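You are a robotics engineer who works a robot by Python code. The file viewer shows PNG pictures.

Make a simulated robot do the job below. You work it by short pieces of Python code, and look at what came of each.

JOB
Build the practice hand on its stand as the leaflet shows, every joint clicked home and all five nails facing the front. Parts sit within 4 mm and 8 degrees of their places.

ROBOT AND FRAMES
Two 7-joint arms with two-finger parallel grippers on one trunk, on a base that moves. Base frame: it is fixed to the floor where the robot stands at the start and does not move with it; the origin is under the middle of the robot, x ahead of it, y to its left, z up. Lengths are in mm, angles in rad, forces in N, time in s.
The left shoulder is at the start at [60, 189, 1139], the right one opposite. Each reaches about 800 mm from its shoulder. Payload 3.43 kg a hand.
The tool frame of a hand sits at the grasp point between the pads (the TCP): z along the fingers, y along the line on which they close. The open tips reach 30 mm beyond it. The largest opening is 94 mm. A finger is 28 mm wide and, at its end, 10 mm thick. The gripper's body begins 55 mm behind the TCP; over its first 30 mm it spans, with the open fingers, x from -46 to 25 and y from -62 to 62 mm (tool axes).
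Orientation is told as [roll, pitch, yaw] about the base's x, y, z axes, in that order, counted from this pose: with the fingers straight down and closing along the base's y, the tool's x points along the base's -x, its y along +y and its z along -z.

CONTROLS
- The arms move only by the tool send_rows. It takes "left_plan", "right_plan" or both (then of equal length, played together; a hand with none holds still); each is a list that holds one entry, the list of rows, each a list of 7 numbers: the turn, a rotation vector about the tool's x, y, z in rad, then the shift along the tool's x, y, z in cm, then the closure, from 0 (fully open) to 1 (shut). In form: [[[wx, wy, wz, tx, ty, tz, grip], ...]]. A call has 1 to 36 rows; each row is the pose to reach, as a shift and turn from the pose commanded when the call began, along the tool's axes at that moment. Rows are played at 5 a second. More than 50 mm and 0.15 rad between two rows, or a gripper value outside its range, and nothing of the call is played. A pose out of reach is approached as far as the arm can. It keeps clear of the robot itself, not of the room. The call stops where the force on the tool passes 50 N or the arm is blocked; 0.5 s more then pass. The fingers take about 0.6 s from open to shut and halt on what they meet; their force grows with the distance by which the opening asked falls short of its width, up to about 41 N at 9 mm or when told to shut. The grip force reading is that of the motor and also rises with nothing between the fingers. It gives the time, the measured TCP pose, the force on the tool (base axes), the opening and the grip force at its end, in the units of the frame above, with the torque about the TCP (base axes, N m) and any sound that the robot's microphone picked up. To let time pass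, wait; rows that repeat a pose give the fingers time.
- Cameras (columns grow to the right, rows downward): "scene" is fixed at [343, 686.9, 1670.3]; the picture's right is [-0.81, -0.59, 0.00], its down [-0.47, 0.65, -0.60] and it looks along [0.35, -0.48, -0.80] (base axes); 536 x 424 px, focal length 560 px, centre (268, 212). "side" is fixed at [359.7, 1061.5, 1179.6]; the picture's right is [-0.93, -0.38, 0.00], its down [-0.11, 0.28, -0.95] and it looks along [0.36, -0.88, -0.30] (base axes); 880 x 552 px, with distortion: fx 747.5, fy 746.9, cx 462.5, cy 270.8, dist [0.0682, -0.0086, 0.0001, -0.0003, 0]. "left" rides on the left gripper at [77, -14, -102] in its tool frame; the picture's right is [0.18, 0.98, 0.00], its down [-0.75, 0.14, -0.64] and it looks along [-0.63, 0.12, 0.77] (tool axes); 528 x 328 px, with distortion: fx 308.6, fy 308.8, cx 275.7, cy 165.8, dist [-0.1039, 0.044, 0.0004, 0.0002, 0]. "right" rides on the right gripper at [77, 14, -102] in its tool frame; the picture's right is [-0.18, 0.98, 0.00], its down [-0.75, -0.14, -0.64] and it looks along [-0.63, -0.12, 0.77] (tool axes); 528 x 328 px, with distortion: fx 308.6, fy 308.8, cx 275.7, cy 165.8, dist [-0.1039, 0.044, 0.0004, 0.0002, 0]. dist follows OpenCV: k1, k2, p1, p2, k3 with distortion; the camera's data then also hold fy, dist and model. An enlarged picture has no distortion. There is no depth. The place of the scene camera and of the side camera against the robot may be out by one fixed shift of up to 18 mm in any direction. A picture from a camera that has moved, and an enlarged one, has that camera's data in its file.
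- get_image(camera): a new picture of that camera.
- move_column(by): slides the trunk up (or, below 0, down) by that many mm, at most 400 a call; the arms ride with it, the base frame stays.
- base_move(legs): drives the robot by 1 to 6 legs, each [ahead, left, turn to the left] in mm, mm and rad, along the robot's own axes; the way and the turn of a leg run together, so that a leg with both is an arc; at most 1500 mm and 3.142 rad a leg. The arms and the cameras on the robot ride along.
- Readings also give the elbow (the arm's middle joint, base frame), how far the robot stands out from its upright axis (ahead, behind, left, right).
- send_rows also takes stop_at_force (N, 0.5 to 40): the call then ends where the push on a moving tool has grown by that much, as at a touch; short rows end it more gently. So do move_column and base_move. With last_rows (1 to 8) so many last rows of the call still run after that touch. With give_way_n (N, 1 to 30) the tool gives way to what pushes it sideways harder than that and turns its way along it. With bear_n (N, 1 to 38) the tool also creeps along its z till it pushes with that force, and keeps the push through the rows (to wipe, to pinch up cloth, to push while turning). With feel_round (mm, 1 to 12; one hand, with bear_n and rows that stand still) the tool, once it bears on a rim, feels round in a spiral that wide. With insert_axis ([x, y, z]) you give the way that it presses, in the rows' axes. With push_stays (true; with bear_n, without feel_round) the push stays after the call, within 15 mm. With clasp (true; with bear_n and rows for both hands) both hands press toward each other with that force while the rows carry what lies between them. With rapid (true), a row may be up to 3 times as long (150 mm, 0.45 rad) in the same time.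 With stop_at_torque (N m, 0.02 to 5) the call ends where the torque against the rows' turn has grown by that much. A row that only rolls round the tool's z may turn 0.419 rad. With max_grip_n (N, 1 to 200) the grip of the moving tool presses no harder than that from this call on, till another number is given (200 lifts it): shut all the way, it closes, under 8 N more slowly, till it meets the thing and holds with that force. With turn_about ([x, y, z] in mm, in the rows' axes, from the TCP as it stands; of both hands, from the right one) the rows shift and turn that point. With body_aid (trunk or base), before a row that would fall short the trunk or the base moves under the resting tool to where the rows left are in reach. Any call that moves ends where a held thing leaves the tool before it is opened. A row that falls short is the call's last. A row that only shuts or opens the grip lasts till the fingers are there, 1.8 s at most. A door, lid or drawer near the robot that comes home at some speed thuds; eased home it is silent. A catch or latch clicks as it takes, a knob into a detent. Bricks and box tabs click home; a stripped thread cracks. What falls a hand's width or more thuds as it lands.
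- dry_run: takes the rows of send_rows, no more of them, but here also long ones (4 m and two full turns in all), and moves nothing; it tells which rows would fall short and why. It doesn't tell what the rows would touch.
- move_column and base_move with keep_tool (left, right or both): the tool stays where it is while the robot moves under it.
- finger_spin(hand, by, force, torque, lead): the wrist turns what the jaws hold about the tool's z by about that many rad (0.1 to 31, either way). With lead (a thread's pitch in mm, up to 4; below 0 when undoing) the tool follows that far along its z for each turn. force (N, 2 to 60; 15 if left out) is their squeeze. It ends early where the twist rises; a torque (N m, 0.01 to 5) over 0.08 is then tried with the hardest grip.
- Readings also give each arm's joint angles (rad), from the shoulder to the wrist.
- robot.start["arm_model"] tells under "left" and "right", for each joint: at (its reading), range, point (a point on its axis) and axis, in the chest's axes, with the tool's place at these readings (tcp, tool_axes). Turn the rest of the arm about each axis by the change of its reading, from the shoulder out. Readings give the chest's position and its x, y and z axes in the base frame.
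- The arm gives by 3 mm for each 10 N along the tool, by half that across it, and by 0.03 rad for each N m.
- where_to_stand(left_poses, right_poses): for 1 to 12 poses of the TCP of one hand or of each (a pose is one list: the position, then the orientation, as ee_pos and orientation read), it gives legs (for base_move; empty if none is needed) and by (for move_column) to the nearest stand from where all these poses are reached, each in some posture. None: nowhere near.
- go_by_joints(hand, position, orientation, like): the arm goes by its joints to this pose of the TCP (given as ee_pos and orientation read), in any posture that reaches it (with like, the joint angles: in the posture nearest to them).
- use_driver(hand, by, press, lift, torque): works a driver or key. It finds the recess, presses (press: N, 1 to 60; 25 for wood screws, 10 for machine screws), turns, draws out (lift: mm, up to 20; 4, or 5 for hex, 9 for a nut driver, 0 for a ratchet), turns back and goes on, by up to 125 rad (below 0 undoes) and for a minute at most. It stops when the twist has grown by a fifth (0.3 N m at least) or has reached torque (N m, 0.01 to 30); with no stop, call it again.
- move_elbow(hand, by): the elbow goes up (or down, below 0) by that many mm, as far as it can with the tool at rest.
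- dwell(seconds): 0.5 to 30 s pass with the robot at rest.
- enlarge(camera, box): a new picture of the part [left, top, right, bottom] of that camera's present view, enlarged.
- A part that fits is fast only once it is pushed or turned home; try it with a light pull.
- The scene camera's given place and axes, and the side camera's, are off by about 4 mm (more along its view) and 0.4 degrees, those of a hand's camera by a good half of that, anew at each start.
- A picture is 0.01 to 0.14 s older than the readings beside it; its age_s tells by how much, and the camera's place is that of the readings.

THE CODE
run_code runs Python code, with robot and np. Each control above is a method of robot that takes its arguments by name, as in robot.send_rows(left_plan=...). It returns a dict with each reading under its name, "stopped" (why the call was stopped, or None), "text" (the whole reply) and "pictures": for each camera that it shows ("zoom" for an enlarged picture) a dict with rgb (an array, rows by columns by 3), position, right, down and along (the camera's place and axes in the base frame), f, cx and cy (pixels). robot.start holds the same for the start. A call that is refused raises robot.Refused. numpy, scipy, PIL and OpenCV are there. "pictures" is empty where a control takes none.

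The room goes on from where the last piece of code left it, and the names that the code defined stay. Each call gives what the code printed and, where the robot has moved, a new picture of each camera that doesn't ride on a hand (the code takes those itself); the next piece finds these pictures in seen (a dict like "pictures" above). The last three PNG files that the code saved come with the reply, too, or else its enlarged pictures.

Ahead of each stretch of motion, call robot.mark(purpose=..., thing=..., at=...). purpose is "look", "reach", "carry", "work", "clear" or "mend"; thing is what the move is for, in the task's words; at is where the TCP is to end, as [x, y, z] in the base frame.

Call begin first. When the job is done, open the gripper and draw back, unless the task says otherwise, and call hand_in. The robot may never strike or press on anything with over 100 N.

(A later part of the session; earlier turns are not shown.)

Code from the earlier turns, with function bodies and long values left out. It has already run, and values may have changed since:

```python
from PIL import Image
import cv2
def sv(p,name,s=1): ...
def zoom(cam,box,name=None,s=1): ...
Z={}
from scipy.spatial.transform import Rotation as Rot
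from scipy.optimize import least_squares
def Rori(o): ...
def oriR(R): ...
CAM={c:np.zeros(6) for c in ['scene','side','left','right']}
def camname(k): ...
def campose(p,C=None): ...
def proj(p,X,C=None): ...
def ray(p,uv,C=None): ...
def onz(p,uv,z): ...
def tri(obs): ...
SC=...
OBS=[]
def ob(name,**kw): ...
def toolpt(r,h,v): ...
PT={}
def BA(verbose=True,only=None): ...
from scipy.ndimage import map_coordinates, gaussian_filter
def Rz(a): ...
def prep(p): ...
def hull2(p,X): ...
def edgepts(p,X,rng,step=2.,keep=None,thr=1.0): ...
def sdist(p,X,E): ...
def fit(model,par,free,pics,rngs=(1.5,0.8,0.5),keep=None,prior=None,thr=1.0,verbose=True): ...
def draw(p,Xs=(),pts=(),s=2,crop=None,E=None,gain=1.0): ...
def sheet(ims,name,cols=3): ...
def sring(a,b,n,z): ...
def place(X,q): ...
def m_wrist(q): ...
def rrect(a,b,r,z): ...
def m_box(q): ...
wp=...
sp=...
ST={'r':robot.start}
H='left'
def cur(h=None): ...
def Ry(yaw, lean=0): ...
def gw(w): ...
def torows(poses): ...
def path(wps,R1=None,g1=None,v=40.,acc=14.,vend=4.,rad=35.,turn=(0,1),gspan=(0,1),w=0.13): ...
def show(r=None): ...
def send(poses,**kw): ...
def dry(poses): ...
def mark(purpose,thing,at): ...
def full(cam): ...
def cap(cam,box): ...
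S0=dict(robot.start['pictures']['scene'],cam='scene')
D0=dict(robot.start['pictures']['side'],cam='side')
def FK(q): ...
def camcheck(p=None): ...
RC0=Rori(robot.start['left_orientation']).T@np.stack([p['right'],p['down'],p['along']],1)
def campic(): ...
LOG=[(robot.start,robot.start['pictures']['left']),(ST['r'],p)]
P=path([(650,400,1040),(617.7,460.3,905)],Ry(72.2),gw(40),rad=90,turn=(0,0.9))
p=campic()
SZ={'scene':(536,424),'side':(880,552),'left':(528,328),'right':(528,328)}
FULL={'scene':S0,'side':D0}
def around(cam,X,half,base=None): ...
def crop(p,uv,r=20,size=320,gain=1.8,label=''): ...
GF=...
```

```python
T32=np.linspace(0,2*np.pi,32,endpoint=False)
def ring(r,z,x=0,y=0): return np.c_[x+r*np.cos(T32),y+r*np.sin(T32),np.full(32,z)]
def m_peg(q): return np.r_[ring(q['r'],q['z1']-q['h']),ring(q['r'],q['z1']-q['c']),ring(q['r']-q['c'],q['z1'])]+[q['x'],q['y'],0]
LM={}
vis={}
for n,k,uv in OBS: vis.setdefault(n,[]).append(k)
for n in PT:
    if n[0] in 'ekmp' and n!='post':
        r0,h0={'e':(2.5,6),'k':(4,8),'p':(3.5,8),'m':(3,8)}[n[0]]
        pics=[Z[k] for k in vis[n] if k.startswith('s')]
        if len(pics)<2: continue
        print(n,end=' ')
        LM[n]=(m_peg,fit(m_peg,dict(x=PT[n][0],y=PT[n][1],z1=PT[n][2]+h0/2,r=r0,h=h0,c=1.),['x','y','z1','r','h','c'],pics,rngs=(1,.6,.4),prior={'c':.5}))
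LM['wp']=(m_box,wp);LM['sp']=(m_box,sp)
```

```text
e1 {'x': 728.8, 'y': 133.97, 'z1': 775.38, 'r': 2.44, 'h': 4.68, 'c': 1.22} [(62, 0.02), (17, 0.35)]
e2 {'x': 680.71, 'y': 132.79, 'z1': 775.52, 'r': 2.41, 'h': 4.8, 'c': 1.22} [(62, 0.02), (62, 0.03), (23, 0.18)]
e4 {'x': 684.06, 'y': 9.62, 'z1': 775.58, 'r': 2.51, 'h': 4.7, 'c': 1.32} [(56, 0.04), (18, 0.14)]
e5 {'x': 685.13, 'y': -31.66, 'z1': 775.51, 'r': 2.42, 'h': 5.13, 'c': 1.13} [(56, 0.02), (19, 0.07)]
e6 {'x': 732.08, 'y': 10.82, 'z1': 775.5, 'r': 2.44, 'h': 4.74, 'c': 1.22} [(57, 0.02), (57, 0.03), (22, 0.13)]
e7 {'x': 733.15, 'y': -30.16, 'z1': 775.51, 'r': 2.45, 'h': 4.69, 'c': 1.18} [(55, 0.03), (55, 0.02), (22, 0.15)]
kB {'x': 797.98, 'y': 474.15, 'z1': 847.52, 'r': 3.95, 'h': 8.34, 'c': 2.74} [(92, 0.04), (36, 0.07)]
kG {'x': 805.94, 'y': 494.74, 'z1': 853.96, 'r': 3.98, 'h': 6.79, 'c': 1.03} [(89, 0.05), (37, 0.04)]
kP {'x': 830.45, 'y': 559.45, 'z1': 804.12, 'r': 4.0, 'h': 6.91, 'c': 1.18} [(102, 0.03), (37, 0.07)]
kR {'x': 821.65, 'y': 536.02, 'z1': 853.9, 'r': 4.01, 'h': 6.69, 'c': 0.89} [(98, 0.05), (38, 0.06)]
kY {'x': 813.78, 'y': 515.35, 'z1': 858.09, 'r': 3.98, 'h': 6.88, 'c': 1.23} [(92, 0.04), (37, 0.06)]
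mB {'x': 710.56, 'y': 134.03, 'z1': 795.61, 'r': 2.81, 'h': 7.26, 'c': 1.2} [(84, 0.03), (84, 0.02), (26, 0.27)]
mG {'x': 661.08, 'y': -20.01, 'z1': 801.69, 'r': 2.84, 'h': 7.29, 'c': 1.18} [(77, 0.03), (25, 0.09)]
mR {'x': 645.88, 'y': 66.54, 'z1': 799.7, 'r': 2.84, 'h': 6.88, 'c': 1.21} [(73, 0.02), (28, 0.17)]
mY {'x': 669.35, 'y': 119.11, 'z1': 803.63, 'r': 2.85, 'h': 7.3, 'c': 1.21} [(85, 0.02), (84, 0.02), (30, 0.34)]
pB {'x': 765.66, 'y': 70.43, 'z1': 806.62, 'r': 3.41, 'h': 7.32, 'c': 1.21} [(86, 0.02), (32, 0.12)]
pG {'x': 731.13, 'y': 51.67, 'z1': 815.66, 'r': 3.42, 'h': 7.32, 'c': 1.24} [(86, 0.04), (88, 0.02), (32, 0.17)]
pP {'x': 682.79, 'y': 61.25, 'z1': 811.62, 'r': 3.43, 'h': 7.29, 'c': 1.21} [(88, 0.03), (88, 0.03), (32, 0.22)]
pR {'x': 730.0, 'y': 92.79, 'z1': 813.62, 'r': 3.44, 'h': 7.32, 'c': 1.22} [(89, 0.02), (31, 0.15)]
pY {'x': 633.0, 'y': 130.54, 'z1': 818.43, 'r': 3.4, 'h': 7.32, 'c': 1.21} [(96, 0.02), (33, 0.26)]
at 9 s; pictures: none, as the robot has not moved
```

```python
for n,(m,q) in LM.items():
    if m is m_peg:
        q['r'],q['h']={'e':(2.45,4.8),'k':(4.,7.1),'p':(3.42,7.3),'m':(2.83,7.3)}[n[0]];q['c']=1.2
LM['kB'][1]['z1']=846.0
def ref(q): return np.array([q['x'],q['y'],q['z1']])
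def obs2d(p,model,q,rngs=(1.2,.6,.35),keep=None,search=0):
    t,R=campose(p);X0=model(q);d=ref(q)-t;d/=np.linalg.norm(d);a=np.cross(R[:,1],d);a/=np.linalg.norm(a);b=np.cross(d,a)
    mdl=lambda w:X0+w['u']*a+w['v']*b
    w0=dict(u=0.,v=0.)
    if search:
        V=hull2(p,X0)[0];V2=np.roll(V,-1,0);P=np.concatenate([np.linspace(x,y,max(int(np.linalg.norm(y-x)),1),endpoint=False) for x,y in zip(V,V2)])
        N=np.concatenate([np.tile(np.array([(y-x)[1],-(y-x)[0]])/max(np.linalg.norm(y-x),1e-9),(max(int(np.linalg.norm(y-x)),1),1)) for x,y in zip(V,V2)])
        im=prep(p);u0=proj(p,ref(q));best=-1
        gy,gx=np.gradient(gaussian_filter(im,(.8,.8,0)),axis=(0,1))
        for u in np.arange(-search,search+.01,.25):
            for v in np.arange(-search,search+.01,.25):
                S=np.round(P+proj(p,ref(q)+u*a+v*b)-u0-.5).astype(int);S[:,0]=S[:,0].clip(0,im.shape[1]-1);S[:,1]=S[:,1].clip(0,im.shape[0]-1)
                g=np.linalg.norm(gx[S[:,1],S[:,0]]*N[:,:1]+gy[S[:,1],S[:,0]]*N[:,1:],axis=1);sc=np.sqrt(g).mean()
                if sc>best: best=sc;w0=dict(u=u,v=v)
    w=fit(mdl,w0,['u','v'],[p],rngs=rngs,keep=keep,verbose=False)
    E=w['_E'][0];mm=np.linalg.norm(ref(q)-t)/p['f']
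    qual=np.median(np.abs(sdist(p,mdl(w),E)))*mm if len(E) else 9
    return proj(p,ref(q)+w['u']*a+w['v']*b),qual,(w['u'],w['v']),mdl(w)
# stops
RN=Rot.from_rotvec(np.radians([0.11,0.2,-0.04])).as_matrix()@RC0;PN=np.array([77.,-14,-102])
STOPS={}
def addstop(name,r,p,loose=1.):
    t=np.array(r['left_ee_pos'],float);R=Rori(r['left_orientation'])
    Rc=np.stack([p['right'],p['down'],p['along']],1);U,_,Vt=np.linalg.svd(Rc);R2=U@Vt@RN.T;t2=p['position']-R2@PN
    Rm=R@Rot.from_rotvec(0.5*Rot.from_matrix(R.T@R2).as_rotvec()).as_matrix()
    STOPS[name]=dict(t=(t+t2)/2,R=Rm,d=np.zeros(6),w=r['left_gripper_width'],loose=loose)
    return STOPS[name]
def stoppose(s,d=None):
    d=s['d'] if d is None else d;return s['t']+d[:3],Rot.from_rotvec(d[3:]).as_matrix()@s['R']
addstop('s0',*LOG[0],loose=2.5);addstop('s1',*LOG[1]);addstop('h1',*LOG[2])
for k,sn in dict(L_tray='s0',L_stand='s0',side_grip='s0',L_nails='s1',side_grip2='s1',scene_grip2='s1',side_h1='h1',scene_h1='h1',L_h1w='h1',L_h1p='h1',L_h1f='h1').items(): Z[k]['stop']=sn
def campose(p,C=None):
    C=C or CAM;c=C[p['cam']]
    if p['cam']=='left' and 'stop' in p:
        s=STOPS[p['stop']];t,R=stoppose(s,C.get(p['stop']));t=t+R@PN;R=R@RN
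    else:
        if '_R' not in p:
            R=np.stack([p['right'],p['down'],p['along']],1).astype(float);U,_,Vt=np.linalg.svd(R);p['_R']=U@Vt
        R=p['_R'];t=np.array(p['position'])
    return t+R@c[:3], R@Rot.from_rotvec(c[3:]).as_matrix()
vis['kB']+=['L_h1p'];vis['kG']+=['L_h1p'];vis['kY']+=['L_h1p'];vis['kR']+=['L_h1p']
vis['wp']=['side_wrist','scene_pw','L_h1w'];vis['sp']=['side_stand','scene_stand','L_stand']
vis['e6']+=['L_nails'];vis['e7']+=['L_nails'];vis['pB']+=['L_nails'];vis['pG']+=['L_nails']
OB=[];ims=[]
for n,(m,q) in LM.items():
    for k in vis[n]:
        if k in('L_tray','R_tray') : 
            uv=[o[2] for o in OBS if o[0]==n and o[1]==k][0];OB.append((n,k,uv+proj(Z[k],ref(q))-proj(Z[k],ref(q)-[0,0,q['h']/2]),.25));continue
        uv,ql,sh,X=obs2d(Z[k],m,q,search=4 if k[0]=='L' and n!='sp' else 0,keep=(lambda p,P3,P,N,q:P3[:,2]>790) if n=='sp' else None)
        OB.append((n,k,uv,0.04+ql))
        if k[0]=='L': print(n,k,round(ql,2),np.array(sh));ims.append(draw(Z[k],[X],crop=(X.mean(0),14),s=260,gain=1.5))
for n,k,uv in OBS:
    if n in('Hb','Ht','Dm'): OB.append((n,k,uv,.3))
sheet(ims,'a.png',5)
```

```text
e6 L_nails 0.12 [ 1.08 -0.74]
e7 L_nails 0.17 [ 1.15 -0.86]
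kB L_h1p 0.09 [0.62 1.51]
kG L_h1p 0.09 [0.78 1.75]
kR L_h1p 0.06 [0.79 1.92]
kY L_h1p 0.08 [0.85 1.78]
pB L_nails 0.05 [ 1.55 -1.27]
pG L_nails 0.08 [ 1.42 -1.34]
wp L_h1w 0.07 [2.04 0.53]
sp L_stand 0.04 [ 0.69 -0.44]
at 9 s; pictures: a.png
```

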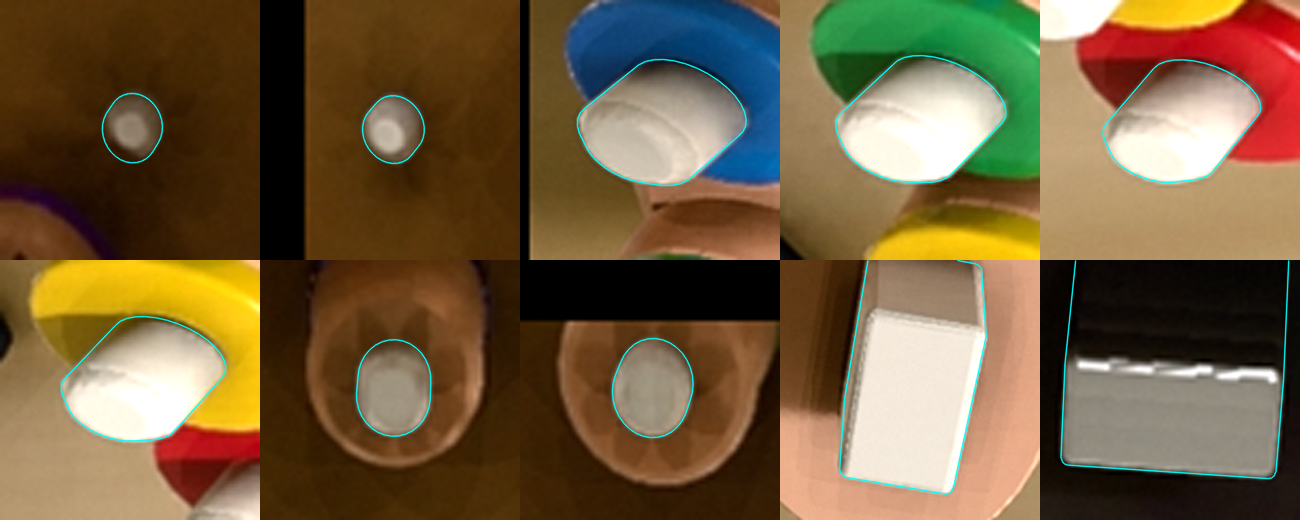

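```python
GF=[g for g in GF]+[('L_h1f',(855/2.5,517/2.5),-1,1)]
GP=np.array([13.,0.8,29.])
def gfeat(s,a,b,d=None,gp=None):
    gp=GP if gp is None else gp;t,R=stoppose(s,d);return t+R@np.array([a*gp[0],b*(s['w']/2+gp[1]),gp[2]])
def BA2(verbose=True):
    global GP
    names=sorted({o[0] for o in OB});cams=list(CAM);sts=sorted({Z[o[1]]['stop'] for o in OB if 'stop' in Z[o[1]] and Z[o[1]]['cam']=='left'}|{Z[g[0]]['stop'] for g in GF})
    nb=6*(4+len(sts))
    x0=np.concatenate([CAM[c] for c in cams]+[STOPS[s]['d'] for s in sts]+[GP]+[ref(LM[n][1]) if n in LM else PT[n] for n in names])
    sig={'scene':[12,12,12,.007,.007,.007],'side':[12,12,12,.007,.007,.007],'left':[2,2,3,.004,.004,.004],'right':[2,2,3,.004,.004,.004]}
    idx={n:i for i,n in enumerate(names)};grp={}
    for n,k,uv,sg in OB: grp.setdefault(k,[]).append((idx[n],uv,sg))
    grp={k:(np.array([a[0] for a in v]),np.array([a[1] for a in v]),np.array([a[2] for a in v])) for k,v in grp.items()}
    def res(x,det=False):
        C={c:x[6*i:6*i+6] for i,c in enumerate(cams+sts)};gp=x[nb:nb+3];P=x[nb+3:].reshape(-1,3)
        r=[C[c]/sig[c] for c in cams]+[C[s]/(np.array([.55,.55,.55,.0016,.0016,.0016])*STOPS[s]['loose']) for s in sts]+[(gp-[13,.8,29.7])/[1.5,1,.3]]
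        r.append((C['scene'][:3]@Z['scene_pw']['_R'].T-C['side'][:3]@Z['side_palm']['_R'].T)/6)
        D={}
        for k,(ii,uv,sg) in grp.items():
            p=Z[k];d=np.linalg.norm(P[ii]-p['position'],axis=1)[:,None];e=(proj(p,P[ii],C)-uv)*d/p['f'];r.append((e/sg[:,None]).ravel());D[k]=np.linalg.norm(e,axis=1)
        for k,uv,a,b in GF:
            p=Z[k];X=gfeat(STOPS[p['stop']],a,b,C[p['stop']],gp);e=(proj(p,X,C)-uv)*np.linalg.norm(X-p['position'])/p['f'];r.append(e/0.2);D['g',k,a,b]=e
        return D if det else np.concatenate(r)
    o=least_squares(res,x0,x_scale=np.r_[np.tile([1,1,1,.002,.002,.002],4+len(sts)),np.ones(len(x0)-nb)],loss='soft_l1',f_scale=2.5,max_nfev=40)
    sd=np.sqrt(np.diag(np.linalg.inv(o.jac.T@o.jac)))
    for i,c in enumerate(cams+sts):
        v=o.x[6*i:6*i+6].copy()
        if c in CAM: CAM[c]=v
        else: STOPS[c]['d']=v
        if verbose: print(c,v[:3],np.degrees(v[3:]),'sd',sd[6*i:6*i+3],np.degrees(sd[6*i+3:6*i+6]))
    GP=o.x[nb:nb+3].copy();print('GP',GP)
    for n in names:
        X=o.x[nb+3+3*idx[n]:nb+6+3*idx[n]].copy();PT[n]=X
        if n in LM:
            q=LM[n][1]
            if 'z0' in q: q['z0']+=X[2]-q['z1']
            q['x'],q['y'],q['z1']=X
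    if verbose:
        for k,v in res(o.x,True).items(): print(k,v)
BA2()
for n in PT:
    if n in LM: print(n,PT[n])
t,R=stoppose(STOPS['h1']);print('tool',t,np.degrees(oriR(R)),'post in tool',R.T@(PT['wp']-t))
```

```text
scene [ 1.35 10.94  5.28] [ 0.15  0.12 -0.06] sd [1.47 1.69 1.4 ] [0.1  0.1  0.07]
side [3.14 7.77 2.69] [ 0.13 -0.    0.26] sd [1.4  1.19 1.5 ] [0.07 0.09 0.09]
left [-0.67 -1.71  4.73] [-0.05  0.16  0.17] sd [0.24 0.36 0.48] [0.11 0.09 0.08]
right [-0.13 -0.75 -1.85] [-0.12  0.08  0.06] sd [1.49 1.4  2.37] [0.14 0.15 0.18]
h1 [-0.44 -0.33  0.16] [ 0.02 -0.01 -0.03] sd [0.51 0.52 0.5 ] [0.09 0.08 0.07]
s0 [-0.99  1.23  0.24] [-0.06 -0.25  0.11] sd [0.55 0.78 0.56] [0.1  0.08 0.1 ]
s1 [ 0.75  0.13 -0.15] [ 0.02  0.02 -0.06] sd [0.56 0.5  0.49] [0.08 0.08 0.08]
GP [13.65  0.82 29.63]
side_trayL [0.05 0.02 0.03 0.02 0.01 0.02 0.01 0.02 0.01 0.  ]
scene_tray [0.31 0.08 0.09 0.02 0.06 0.08 0.29 0.04 0.01 0.34 0.08 0.08 0.04 0.   0.27]
side_trayR [0.01 0.01 0.01 0.01 0.01 0.01 0.02 0.   0.   0.01 0.01 0.01]
L_tray [0.35 0.06 0.23 0.36 0.41]
R_tray [0.16 0.2  0.24 0.23 0.14]
L_nails [0.13 0.04 0.03 0.01]
side_palm [0.06 0.04 0.   0.06 0.04]
scene_pw [0.11 0.05 0.01 0.04 0.07 0.08]
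L_h1p [0.03 0.04 0.03 0.05]
side_wrist [0.05]
L_h1w [0.05]
side_stand [0.08 0.27 0.16 0.04]
scene_stand [0.09 0.46 0.06 0.2 ]
L_stand [0.06 0.32 0.11 0.16]
('g', 'side_h1', -1, -1) [-0.08  0.2 ]
('g', 'side_h1', 1, -1) [-0.14 -0.34]
('g', 'side_h1', -1, 1) [-0.03  0.07]
('g', 'side_grip2', 1, 1) [ 0.17 -0.23]
('g', 'side_grip2', -1, -1) [-0.01 -0.05]
('g', 'side_grip2', 1, -1) [-0.19  0.14]
('g', 'scene_grip2', 1, 1) [ 0.01 -0.05]
('g', 'scene_grip2', 1, -1) [0.16 0.46]
('g', 'scene_grip2', -1, -1) [-0.14 -0.18]
('g', 'L_h1w', 1, -1) [0.06 0.15]
('g', 'L_h1w', 1, 1) [-0.03  0.12]
('g', 'L_tray', 1, -1) [-0.12 -0.04]
('g', 'side_grip', 1, -1) [-0.02  0.02]
('g', 'L_h1f', -1, 1) [ 0.17 -0.47]
e1 [728.36 134.36 776.73]
e2 [680.41 133.35 776.8 ]
e4 [683.98  10.41 776.72]
e5 [685.13 -30.69 776.66]
e6 [731.92  11.57 776.71]
e7 [732.97 -29.12 776.78]
kB [796.31 473.93 848.05]
kG [804.13 494.46 855.98]
kP [828.79 558.77 806.15]
kR [819.88 535.5  855.94]
kY [811.99 514.95 859.92]
mB [710.06 134.72 796.96]
mG [661.03 -18.96 802.76]
mR [645.7   67.45 800.85]
mY [669.1  119.57 804.77]
pB [765.06  71.34 807.97]
pG [730.63  52.67 816.9 ]
pP [682.49  62.11 812.77]
pR [729.5   93.54 814.87]
pY [632.7  131.22 819.54]
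sp [689.28 263.02 799.61]
wp [616.73 460.03 836.32]
tool [615.66 458.58 907.3 ] [-0.07  0.09 72.23] post in tool [-1.81 -0.49 70.98]
at 9 s; pictures: none, as the robot has not moved
```

```python
ST['cmd']=stoppose(STOPS['h1'])
def cur(h=None): return ST['cmd']
def send(poses,quiet=False,**kw):
    rows=torows(poses)
    r=robot.send_rows(**{H+'_plan':[rows]},**kw);ST['r']=r;ST['g']=poses[-1][2]
    if r['stopped'] is None and not any(k in kw for k in('bear_n','give_way_n')): ST['cmd']=(np.array(poses[-1][0],float),poses[-1][1])
    else: ST['cmd']=(np.array(r['left_ee_pos'],float),ST['cmd'][1] if 'give_way_n' not in kw else Rori(r['left_orientation']))
    show(r);print('    cmd',ST['cmd'][0],np.degrees(oriR(ST['cmd'][1])));return r
def hold(poses,g,n=1): return poses+[(poses[-1][0],poses[-1][1],g)]*n
def show(r=None):
    r=r or ST['r'];h=H
    print('t',r['time'],'pos',r[h+'_ee_pos'],'ori',np.degrees(r[h+'_orientation']),'F',r[h+'_wrist_force'],r.get(h+'_mean force',''),'T',r[h+'_torque'],'w',r[h+'_gripper_width'],'gf',r[h+'_finger_force'],'stop',r['stopped'])
    known=('time','left_','right_','trunk','robot x','stands','chest','left joints allow')
    ex=[l for l in r['text'].split('\n') if not l.startswith(known)]
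    if ex: print('   ',ex)
T=np.array([PT['wp'][0],PT['wp'][1],850.])
mark('reach','wrist',T)
P=path([T+[0,0,25],T],Ry(72.2),gw(26),v=20,acc=8,vend=3,rad=15)
send(hold(P,1.0))
def snap(name,X,half=45,hand=None):
    p=campic();addstop(name,ST['r'],p);p['stop']=name
    o={'side':around('side',X,half),'scene':around('scene',X,half),'left':around('left',X if hand is None else hand[0],half if hand is None else hand[1],p),'full':p}
    for v in o.values(): v['stop']=name
    return o
def view(o,name='a.png',Xs=(),pts=(),gain=1.4):
    a=draw(o['side'],Xs,pts,s=1,gain=gain);b=draw(o['left'],Xs,pts,s=880/528,gain=gain);c=draw(o['scene'],Xs,pts,s=1.3,gain=gain)
    sheet([a,b,c],name,2)
o=snap('g1',T-[0,0,35]);view(o)
```

```text
t 11.1 pos [618.4, 461.4, 850.1] ori [ 0.34  0.   72.19] F [0.4, 1.0, -0.1]  T [0.01, 0.0, 0.0] w 11.1 gf 41.1 stop None
    cmd [616.73 460.03 850.  ] [ 0.   0.  72.2]
at 11 s; pictures: scene, side, a.png
```

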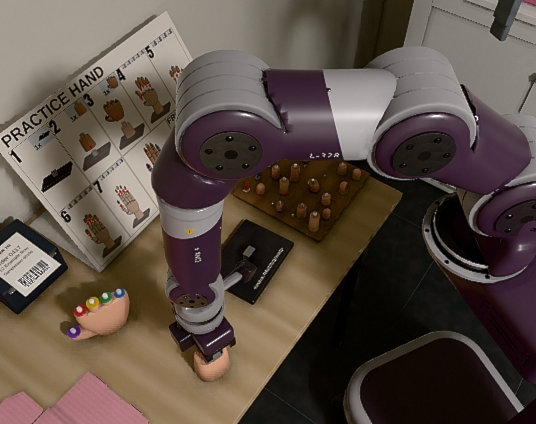

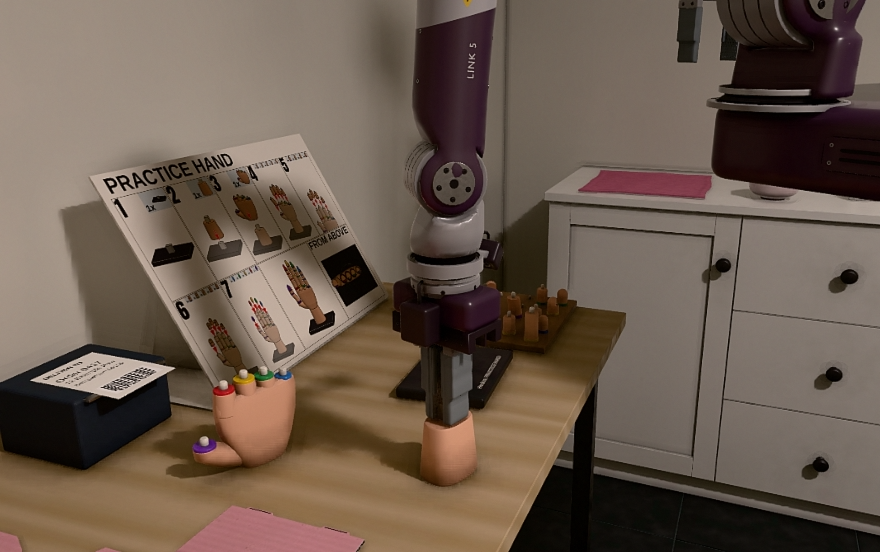

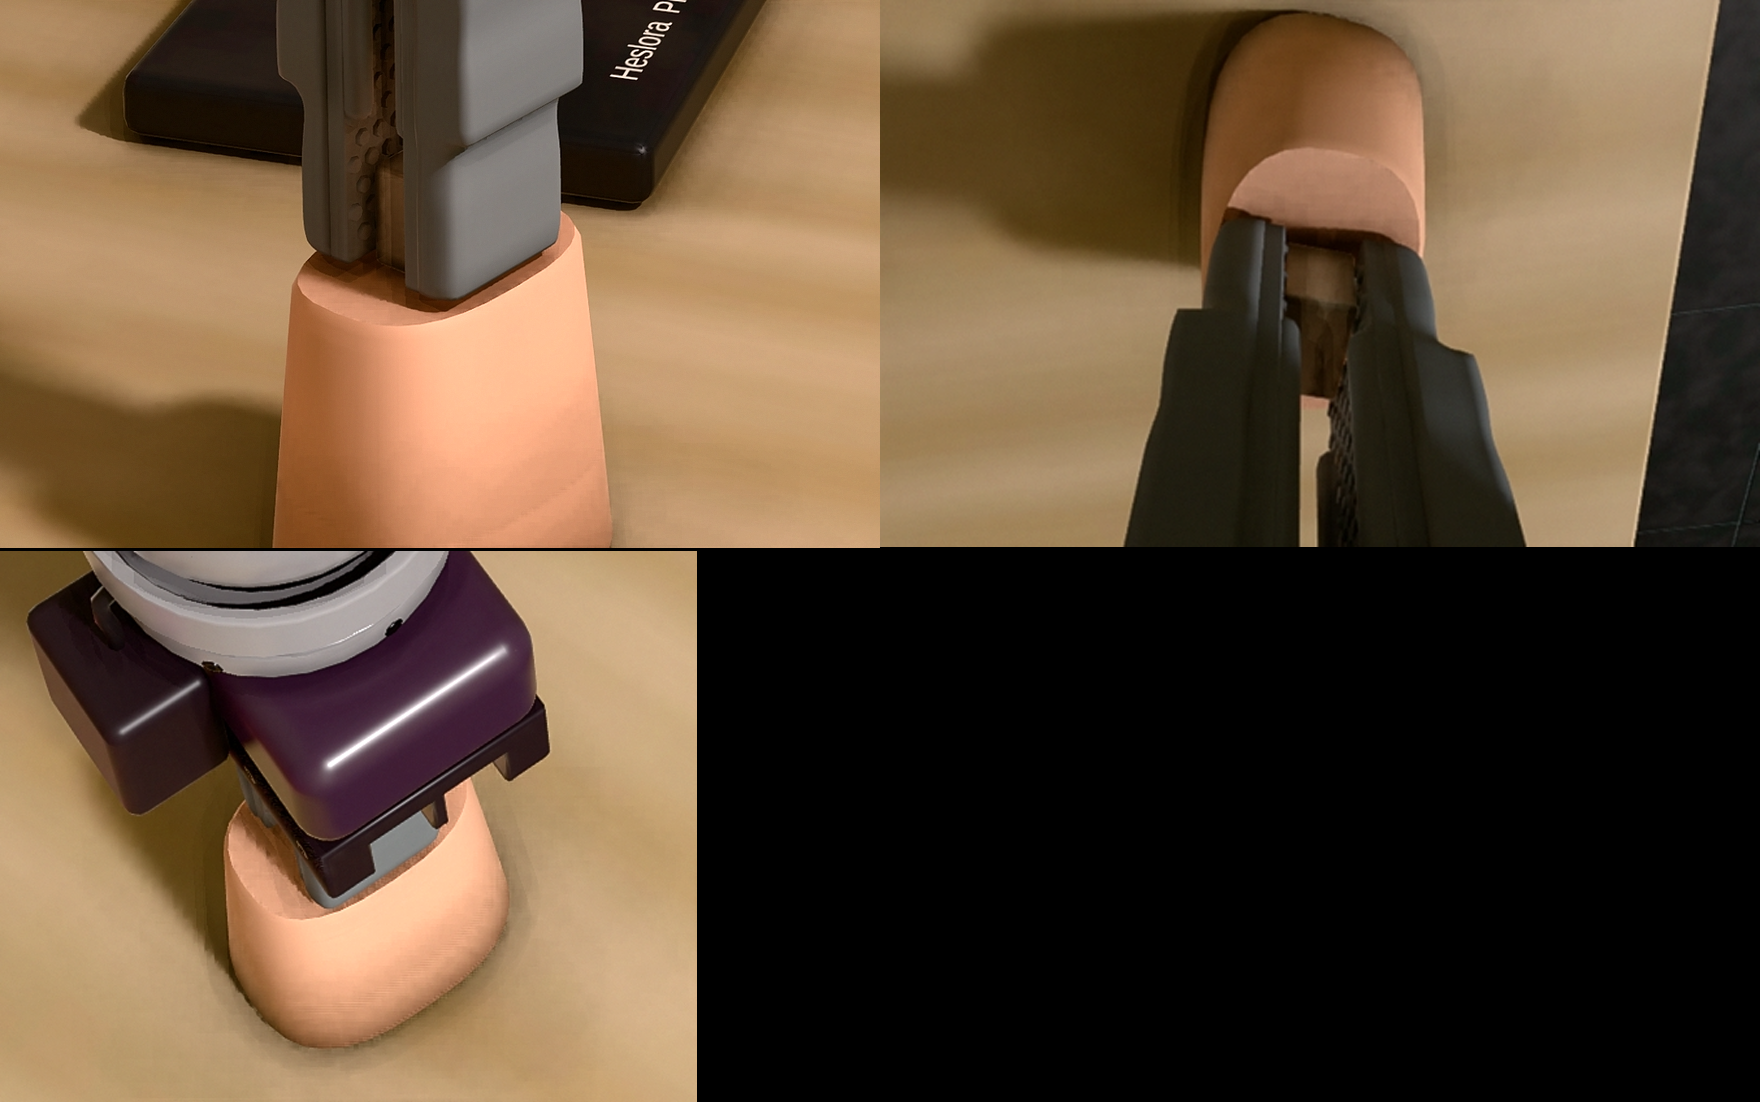

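```python
wp=fit(m_box,{k:v for k,v in wp.items() if k!='_E'},['x','y','yaw','a','b','z1','z0'],[Z['side_wrist'],Z['scene_pw'],Z['L_h1w']])
wr=fit(m_wrist,dict(x=wp['x'],y=wp['y'],yaw=wp['yaw'],a1=18.06,b1=26.3,a0=23.1,b0=30.7,n=2.5,z1=817.8,z0=760.7),['x','y','yaw','a1','b1','a0','b0','n','z1','z0'],[Z['side_wrist'],Z['scene_pw'],Z['L_h1w']],rngs=(1.5,.8,.5))
stq=fit(m_box,dict(x=689.3,y=263,yaw=5.3,a=55,b=75,r=3,z1=775.7,z0=762),['x','y','yaw','a','b','z1','z0'],[Z['side_stand'],Z['scene_stand'],Z['L_stand']],rngs=(5,2.5,1.2,.6))
sp=fit(m_box,dict(x=689.28,y=263,yaw=5.3,a=7,b=11,z1=799.6,z0=775.7,r=0.8),['x','y','yaw','a','b','z1'],[Z['side_stand'],Z['scene_stand'],Z['L_stand']],keep=lambda p,P3,P,N,q:P3[:,2]>790)
g=fit(m_wrist,{k:v for k,v in wr.items() if k!='_E'},['x','y'],[o['side'],o['scene']],rngs=(1.5,.8,.5))
sheet([draw(Z[k],[m_box(stq),m_box(sp)],s=s_,gain=1.5) for k,s_ in(('side_stand',.9),('scene_stand',1.2),('L_stand',1.5))],'a.png',2)
```

```text
{'x': 616.79, 'y': 459.98, 'yaw': -17.68, 'a': 5.95, 'b': 8.88, 'z1': 836.29, 'z0': 819.28, 'r': 0.8} [(270, 0.04), (87, 0.08), (212, 0.05)]
{'x': 616.83, 'y': 460.05, 'yaw': -17.93, 'a1': 17.91, 'b1': 25.81, 'a0': 22.85, 'b0': 29.95, 'n': 2.67, 'z1': 816.69, 'z0': 760.61} [(666, 0.06), (239, 0.19), (517, 0.05)]
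{'x': 689.87, 'y': 263.11, 'yaw': 5.2, 'a': 53.59, 'b': 74.41, 'r': 3.0, 'z1': 775.58, 'z0': 761.26} [(1150, 0.06), (543, 0.1), (783, 0.11)]
{'x': 689.27, 'y': 263.0, 'yaw': 5.76, 'a': 6.92, 'b': 11.07, 'z1': 799.59, 'z0': 775.7, 'r': 0.8} [(132, 0.04), (68, 0.1), (88, 0.1)]
{'x': 616.99, 'y': 459.94, 'yaw': -17.93, 'a1': 17.91, 'b1': 25.81, 'a0': 22.85, 'b0': 29.95, 'n': 2.67, 'z1': 816.69, 'z0': 760.61} [(465, 0.09), (416, 0.22)]
at 11 s; pictures: a.png
```

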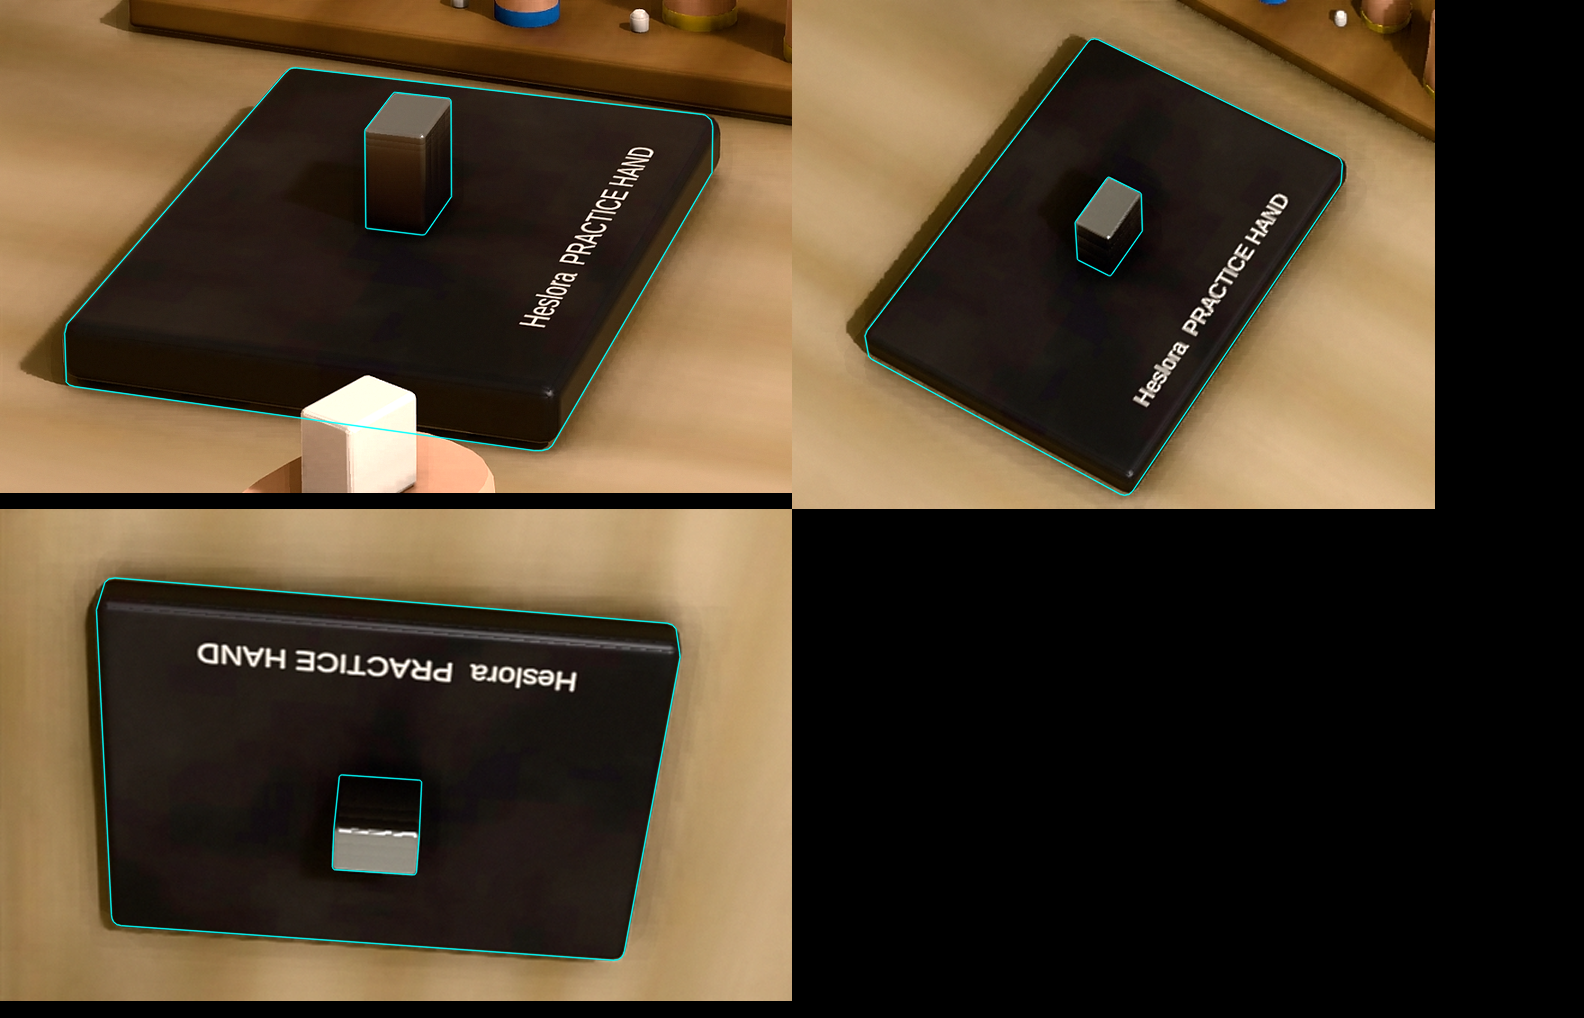

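```python
YS=5.25;SP=np.array([689.27,263.0,799.6])
t0=cur()[0];T=np.array([SP[0]-0.15,SP[1],894.])
mark('carry','wrist',T-[0,0,29])
P=path([t0+[0,0,70],T+[0,0,30],T],Ry(90+YS),1.0,v=32,acc=10,vend=3,rad=[50,28],turn=(0.12,0.85))
send(P)
o=snap('h2',[SP[0],SP[1],825],50);view(o)
def shifted(q,**kw):
    q={k:v for k,v in q.items() if k!='_E'}
    dz=kw.pop('dz',0);q.update(kw)
    q['z1']+=dz
    if 'z0' in q: q['z0']+=dz
    return q
def m6(model):
    """model with free shift in z and tilts about its foot"""
    def f(q):
        X=model(q);c=np.array([q['x'],q['y'],q.get('z0',q['z1'])])
        return (X-c)@Rot.from_rotvec(np.radians([q.get('rx',0),q.get('ry',0),0])).as_matrix().T+c+[0,0,q.get('dz',0)]
    return f
g=shifted(wr,x=SP[0],y=SP[1],yaw=YS,dz=44);g.update(dz=0,rx=0,ry=0)
g=fit(m6(m_wrist),g,['x','y','dz','rx','ry'],[o['side'],o['scene']],rngs=(2,1,.5),prior=dict(rx=.5,ry=.5))
view(o,Xs=[m6(m_wrist)(g),m_box(sp)])
```

```text
t 13.8 pos [691.6, 265.7, 893.0] ori [ 0.23  0.   95.05] F [-1.5, 0.7, -0.7]  T [0.02, 0.03, 0.0] w 11.1 gf 41.1 stop None
    cmd [689.12 263.   894.  ] [ 0.    0.   95.25]
{'x': 690.85, 'y': 263.62, 'yaw': 5.25, 'a1': 17.91, 'b1': 25.81, 'a0': 22.85, 'b0': 29.95, 'n': 2.67, 'z1': 860.69, 'z0': 804.61, 'dz': -0.94, 'rx': 0.1, 'ry': 0.63} [(590, 0.07), (421, 0.18)]
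at 14 s; pictures: scene, side, a.png
```

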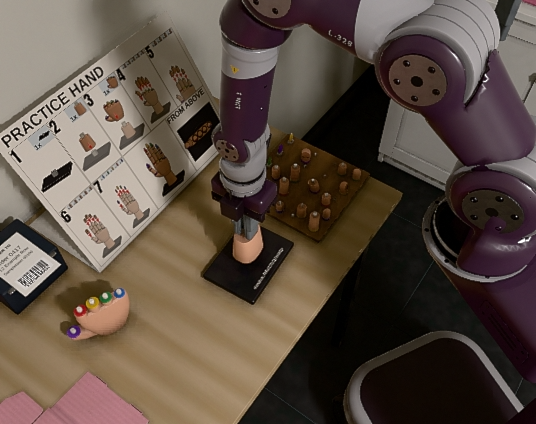

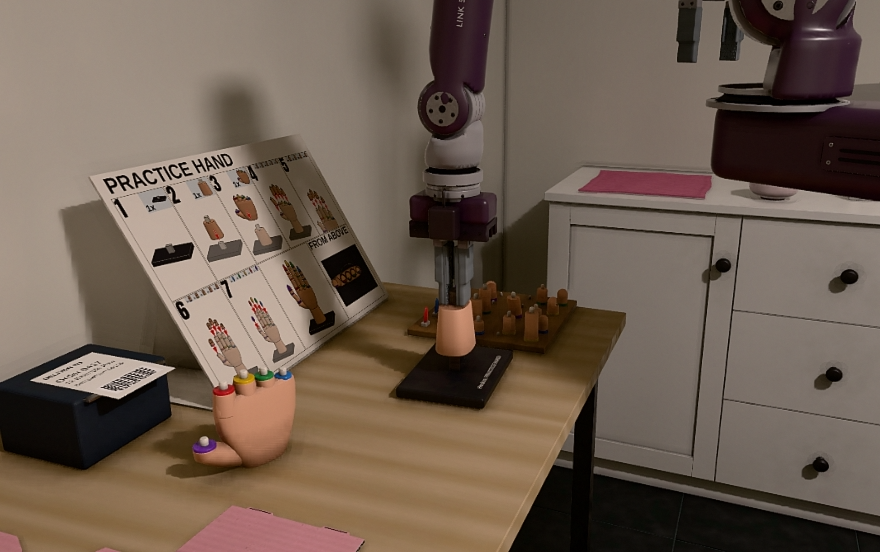

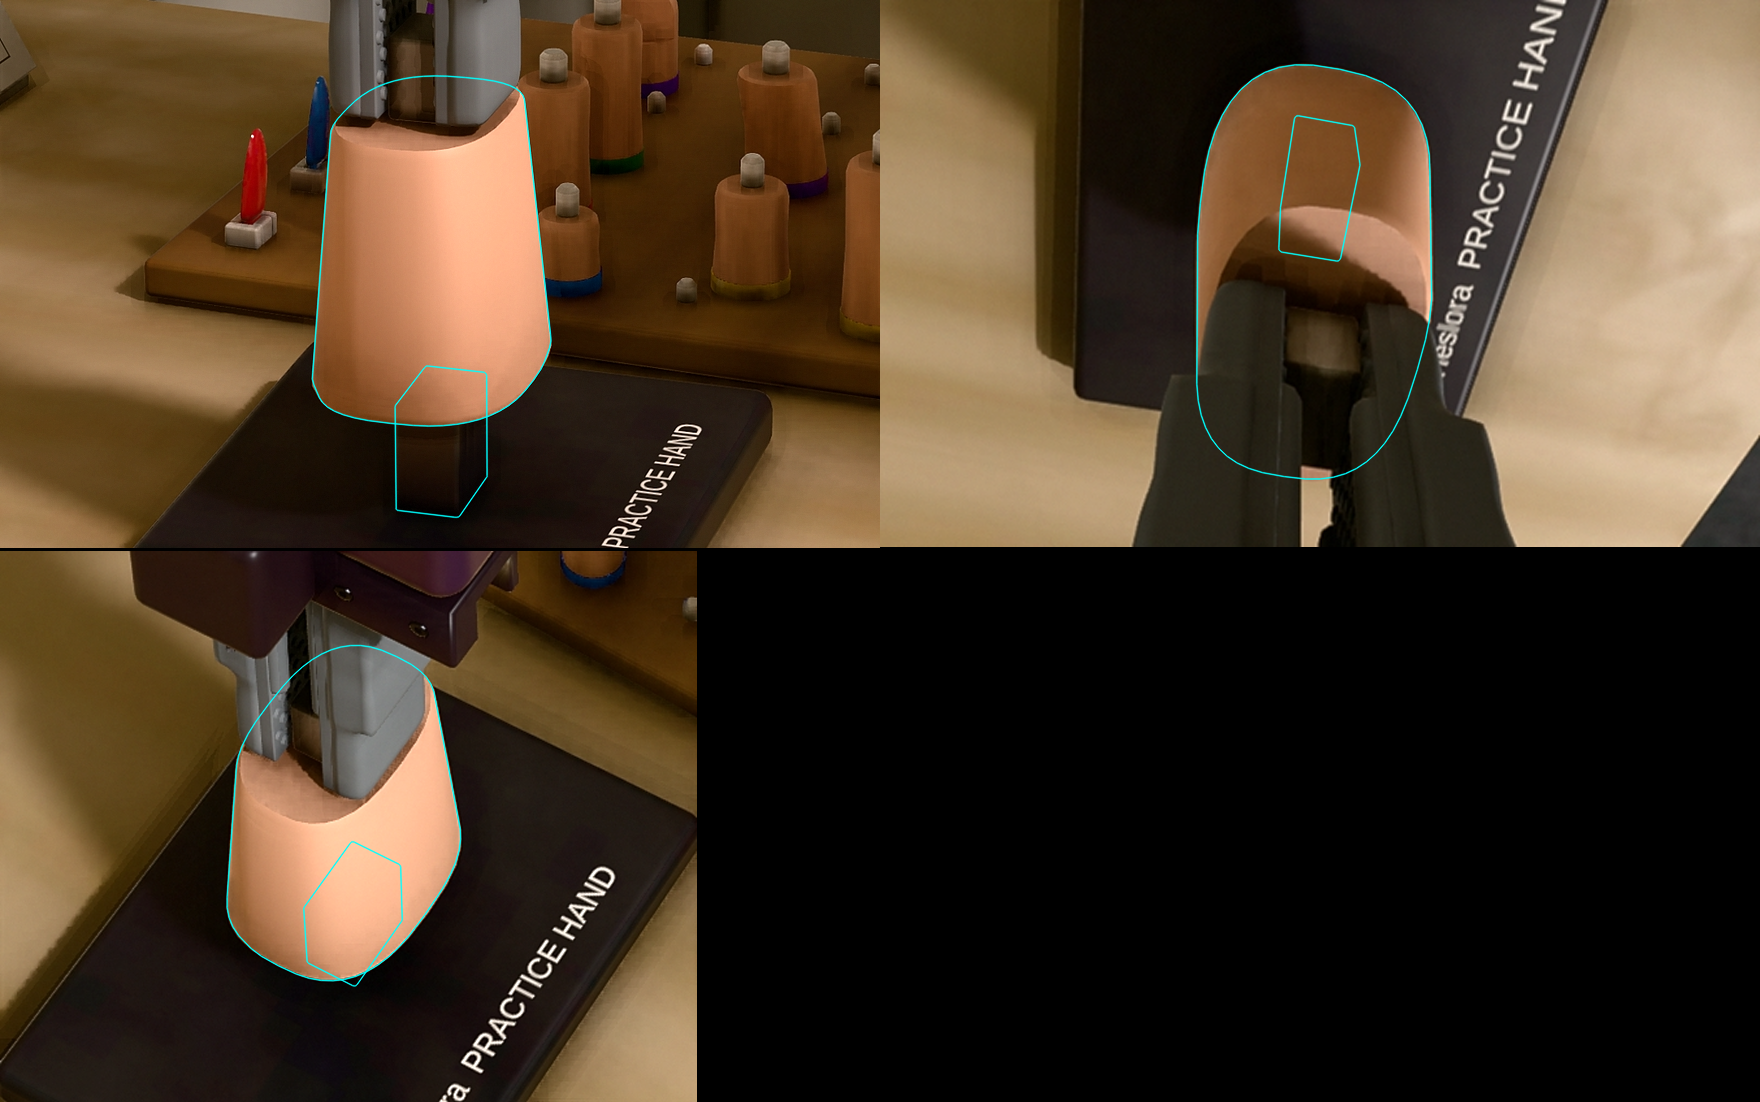

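```python
def corr(foot,want,rx=0,ry=0,rz=0):
    """tool pose that takes the held part's foot to want, and takes out its tilts (deg)"""
    t,R=cur();Q=Rot.from_rotvec(-np.radians([rx,ry,rz])).as_matrix()
    return np.array(want)+Q@(t-np.array(foot)),Q@R
def line(T,R,n,g=None):
    t,Rc=cur();rv=Rot.from_matrix(Rc.T@R).as_rotvec()
    return [(t+(np.array(T)-t)*u,Rc@Rot.from_rotvec(rv*u).as_matrix(),ST['g'] if g is None else g) for u in np.linspace(0,1,n+1)[1:]]
foot=np.array([g['x'],g['y'],g['z0']+g['dz']])
T,R=corr(foot,[SP[0],SP[1],SP[2]+1.5],0,0.45)
send(line(T,R,2))
o=snap('h3',[SP[0],SP[1],825],50)
g=shifted(wr,x=SP[0],y=SP[1],yaw=YS,dz=40.5);g.update(dz=0,rx=0,ry=0)
g=fit(m6(m_wrist),g,['x','y','dz','rx','ry'],[o['side'],o['scene']],rngs=(1.5,.8,.5),prior=dict(rx=.5,ry=.5))
print(stoppose(STOPS['h3'])[0],np.degrees(oriR(stoppose(STOPS['h3'])[1])),stoppose(STOPS['h2'])[0],np.degrees(oriR(stoppose(STOPS['h2'])[1])))
```

```text
t 14.5 pos [689.7, 264.9, 890.6] ori [-0.17  0.23 95.11] F [-0.7, 0.1, -1.4]  T [-0.01, 0.0, 0.01] w 11.1 gf 40.7 stop None
    cmd [686.83 262.38 891.41] [-0.45  0.04 95.25]
{'x': 688.77, 'y': 262.38, 'yaw': 5.25, 'a1': 17.91, 'b1': 25.81, 'a0': 22.85, 'b0': 29.95, 'n': 2.67, 'z1': 857.19, 'z0': 801.11, 'dz': -0.15, 'rx': -0.08, 'ry': 0.06} [(601, 0.08), (423, 0.18)]
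[689.35 264.15 890.83] [-0.15  0.19 95.09] [691.29 265.32 893.14] [ 0.35 -0.02 95.12]
at 15 s; pictures: scene, side, 080_zoom.png, 081_zoom.png, 082_zoom.png
```

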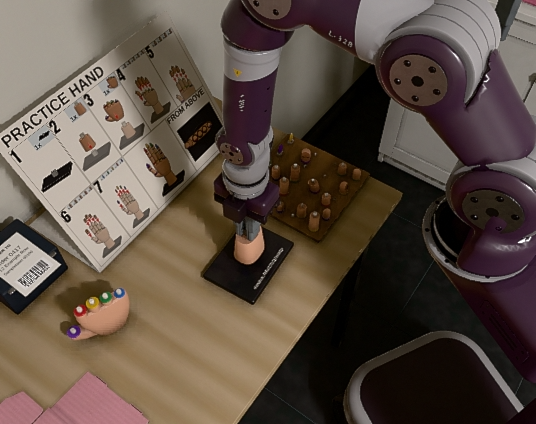

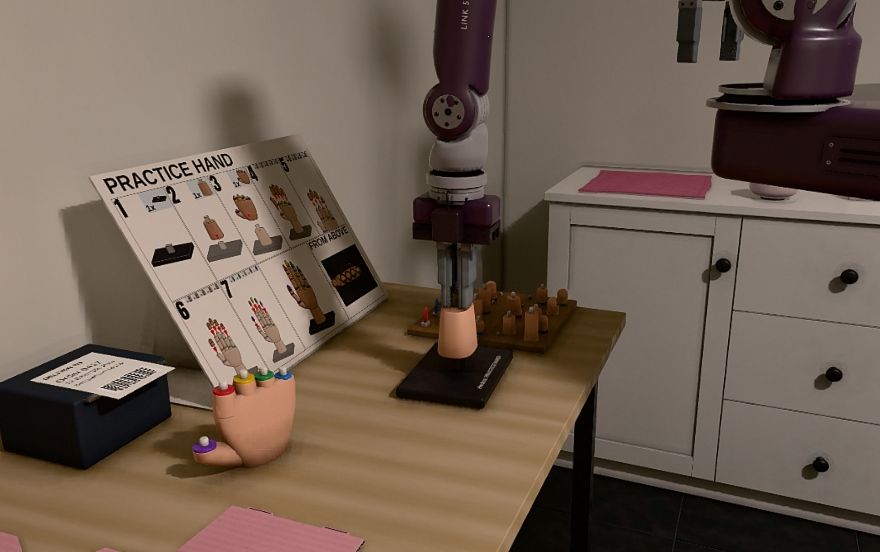

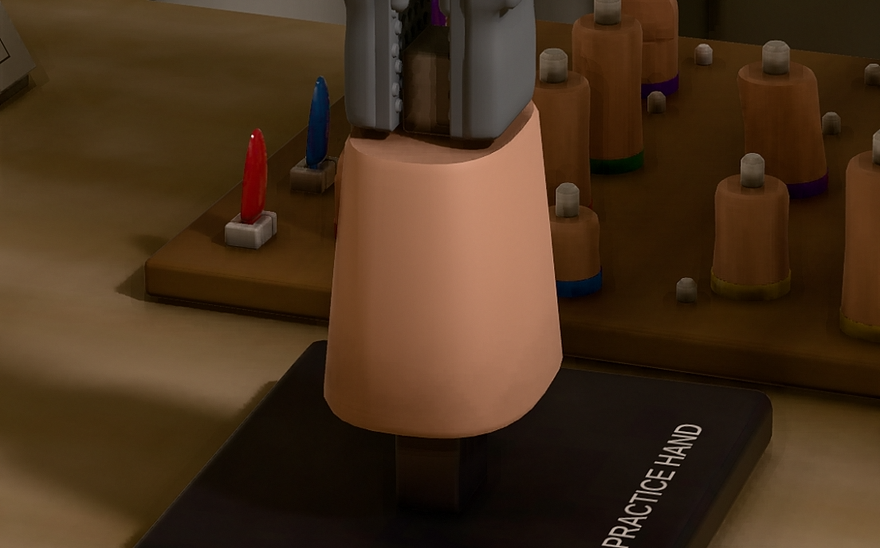

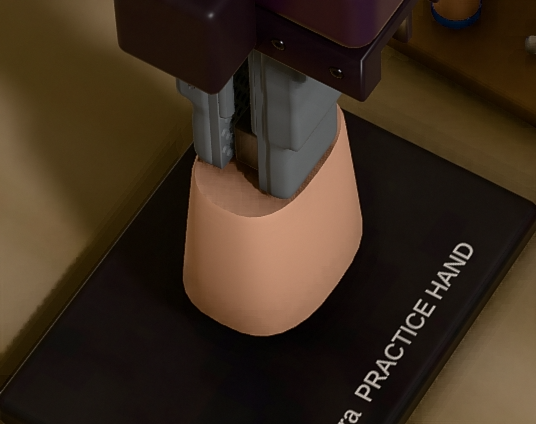

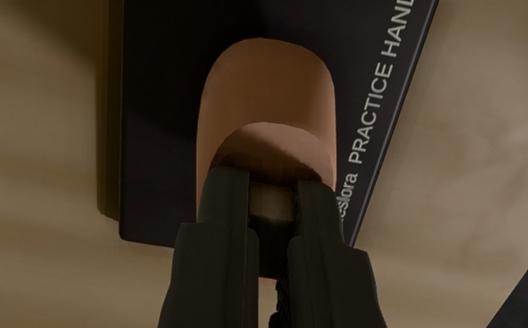

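```python
t,R=cur();t1=t+[0.4,0.45,-0.6]
mark('work','wrist',t1-[0,0,25])
P=[(t1,R,1.)]+[(t1-[0,0,d],R,1.) for d in (2,5,9,13,17,21,24,26)]
r=send(P,stop_at_force=8)
print(r['text'])
```

```text
t 16.6 pos [688.0, 263.5, 865.0] ori [-0.46  0.   95.05] F [1.2, 0.7, 5.0]  T [0.07, -0.11, -0.03] w 11.1 gf 40.5 stop None
    cmd [687.23 262.83 864.81] [-0.45  0.04 95.25]
time: 16.6
left_ee_pos: [688.0, 263.5, 865.0]
left_orientation: [-0.008, 0.0, 1.659]
left_wrist_force: [1.2, 0.7, 5.0]
left_torque: [0.07, -0.11, -0.03]
left_gripper_width: 11.1
left_finger_force: 40.5
left_joint angles: [0.604, 0.819, 0.431, 1.826, 0.044, 0.056, 1.527]
left_elbow: [633.1, 256.5, 1339.7]
right_ee_pos: [455.7, -153.1, 1164.6]
right_orientation: [0.0, 0.003, -0.514]
right_wrist_force: [0.5, 0.7, 0.5]
right_torque: [-0.01, 0.01, 0.0]
right_gripper_width: 94.0
right_finger_force: 0.1
right_joint angles: [-0.316, 0.014, 0.161, 2.121, 0.0, 0.848, 0.316]
right_elbow: [233.7, -104.4, 1522.5]
left joints allow a turn about the tool's z of: [6.283, -4.189]
trunk travel left (down, up): [-786.0, 204.0]
robot x, y, heading: [210.4, 96.6, -0.517]
stands out: [415.0, 263.0, 431.0, 271.0]
chest position: [212.8, 99.2, 1213.2]
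chest axes: [[0.871, -0.4913, -0.0009], [0.4913, 0.871, -0.0007], [0.0011, 0.0001, 1.0]]
at 17 s; pictures: scene, side
```

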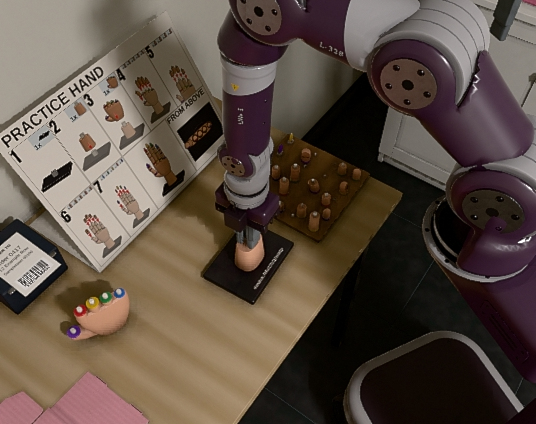

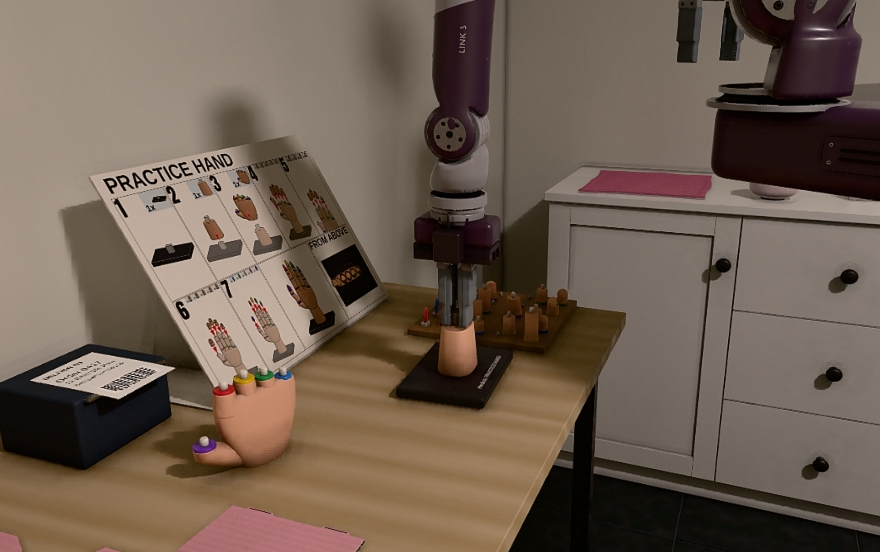

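```python
t,R=cur()
r=send([(t-[0,0,d],R,1.) for d in (2,4,6)],stop_at_force=30)
def fitwrist(z0):
    oo={'side':around('side',[SP[0],SP[1],805],50),'scene':around('scene',[SP[0],SP[1],805],50)}
    g=shifted(wr,x=SP[0],y=SP[1],yaw=YS,dz=z0-wr['z0']);g.update(dz=0,rx=0,ry=0)
    g=fit(m6(m_wrist),g,['x','y','dz','rx','ry'],[oo['side'],oo['scene']],rngs=(1.5,.8,.5),prior=dict(rx=.5,ry=.5))
    sheet([draw(oo['side'],s=1,gain=1.6)],'a.png');return g
g=fitwrist(775.7)
```

```text
t 17.5 pos [688.7, 263.9, 864.5] ori [-0.34  0.   95.05] F [2.9, 1.3, 19.1]  T [0.06, 0.2, 0.05] w 11.1 gf 40.5 stop None
    ['heard: snap']
    cmd [687.23 262.83 858.81] [-0.45  0.04 95.25]
{'x': 689.15, 'y': 263.07, 'yaw': 5.25, 'a1': 17.91, 'b1': 25.81, 'a0': 22.85, 'b0': 29.95, 'n': 2.67, 'z1': 831.78, 'z0': 775.7, 'dz': 0.16, 'rx': 0.39, 'ry': 0.06} [(595, 0.06), (402, 0.17)]
at 17 s; pictures: scene, side, a.png
```

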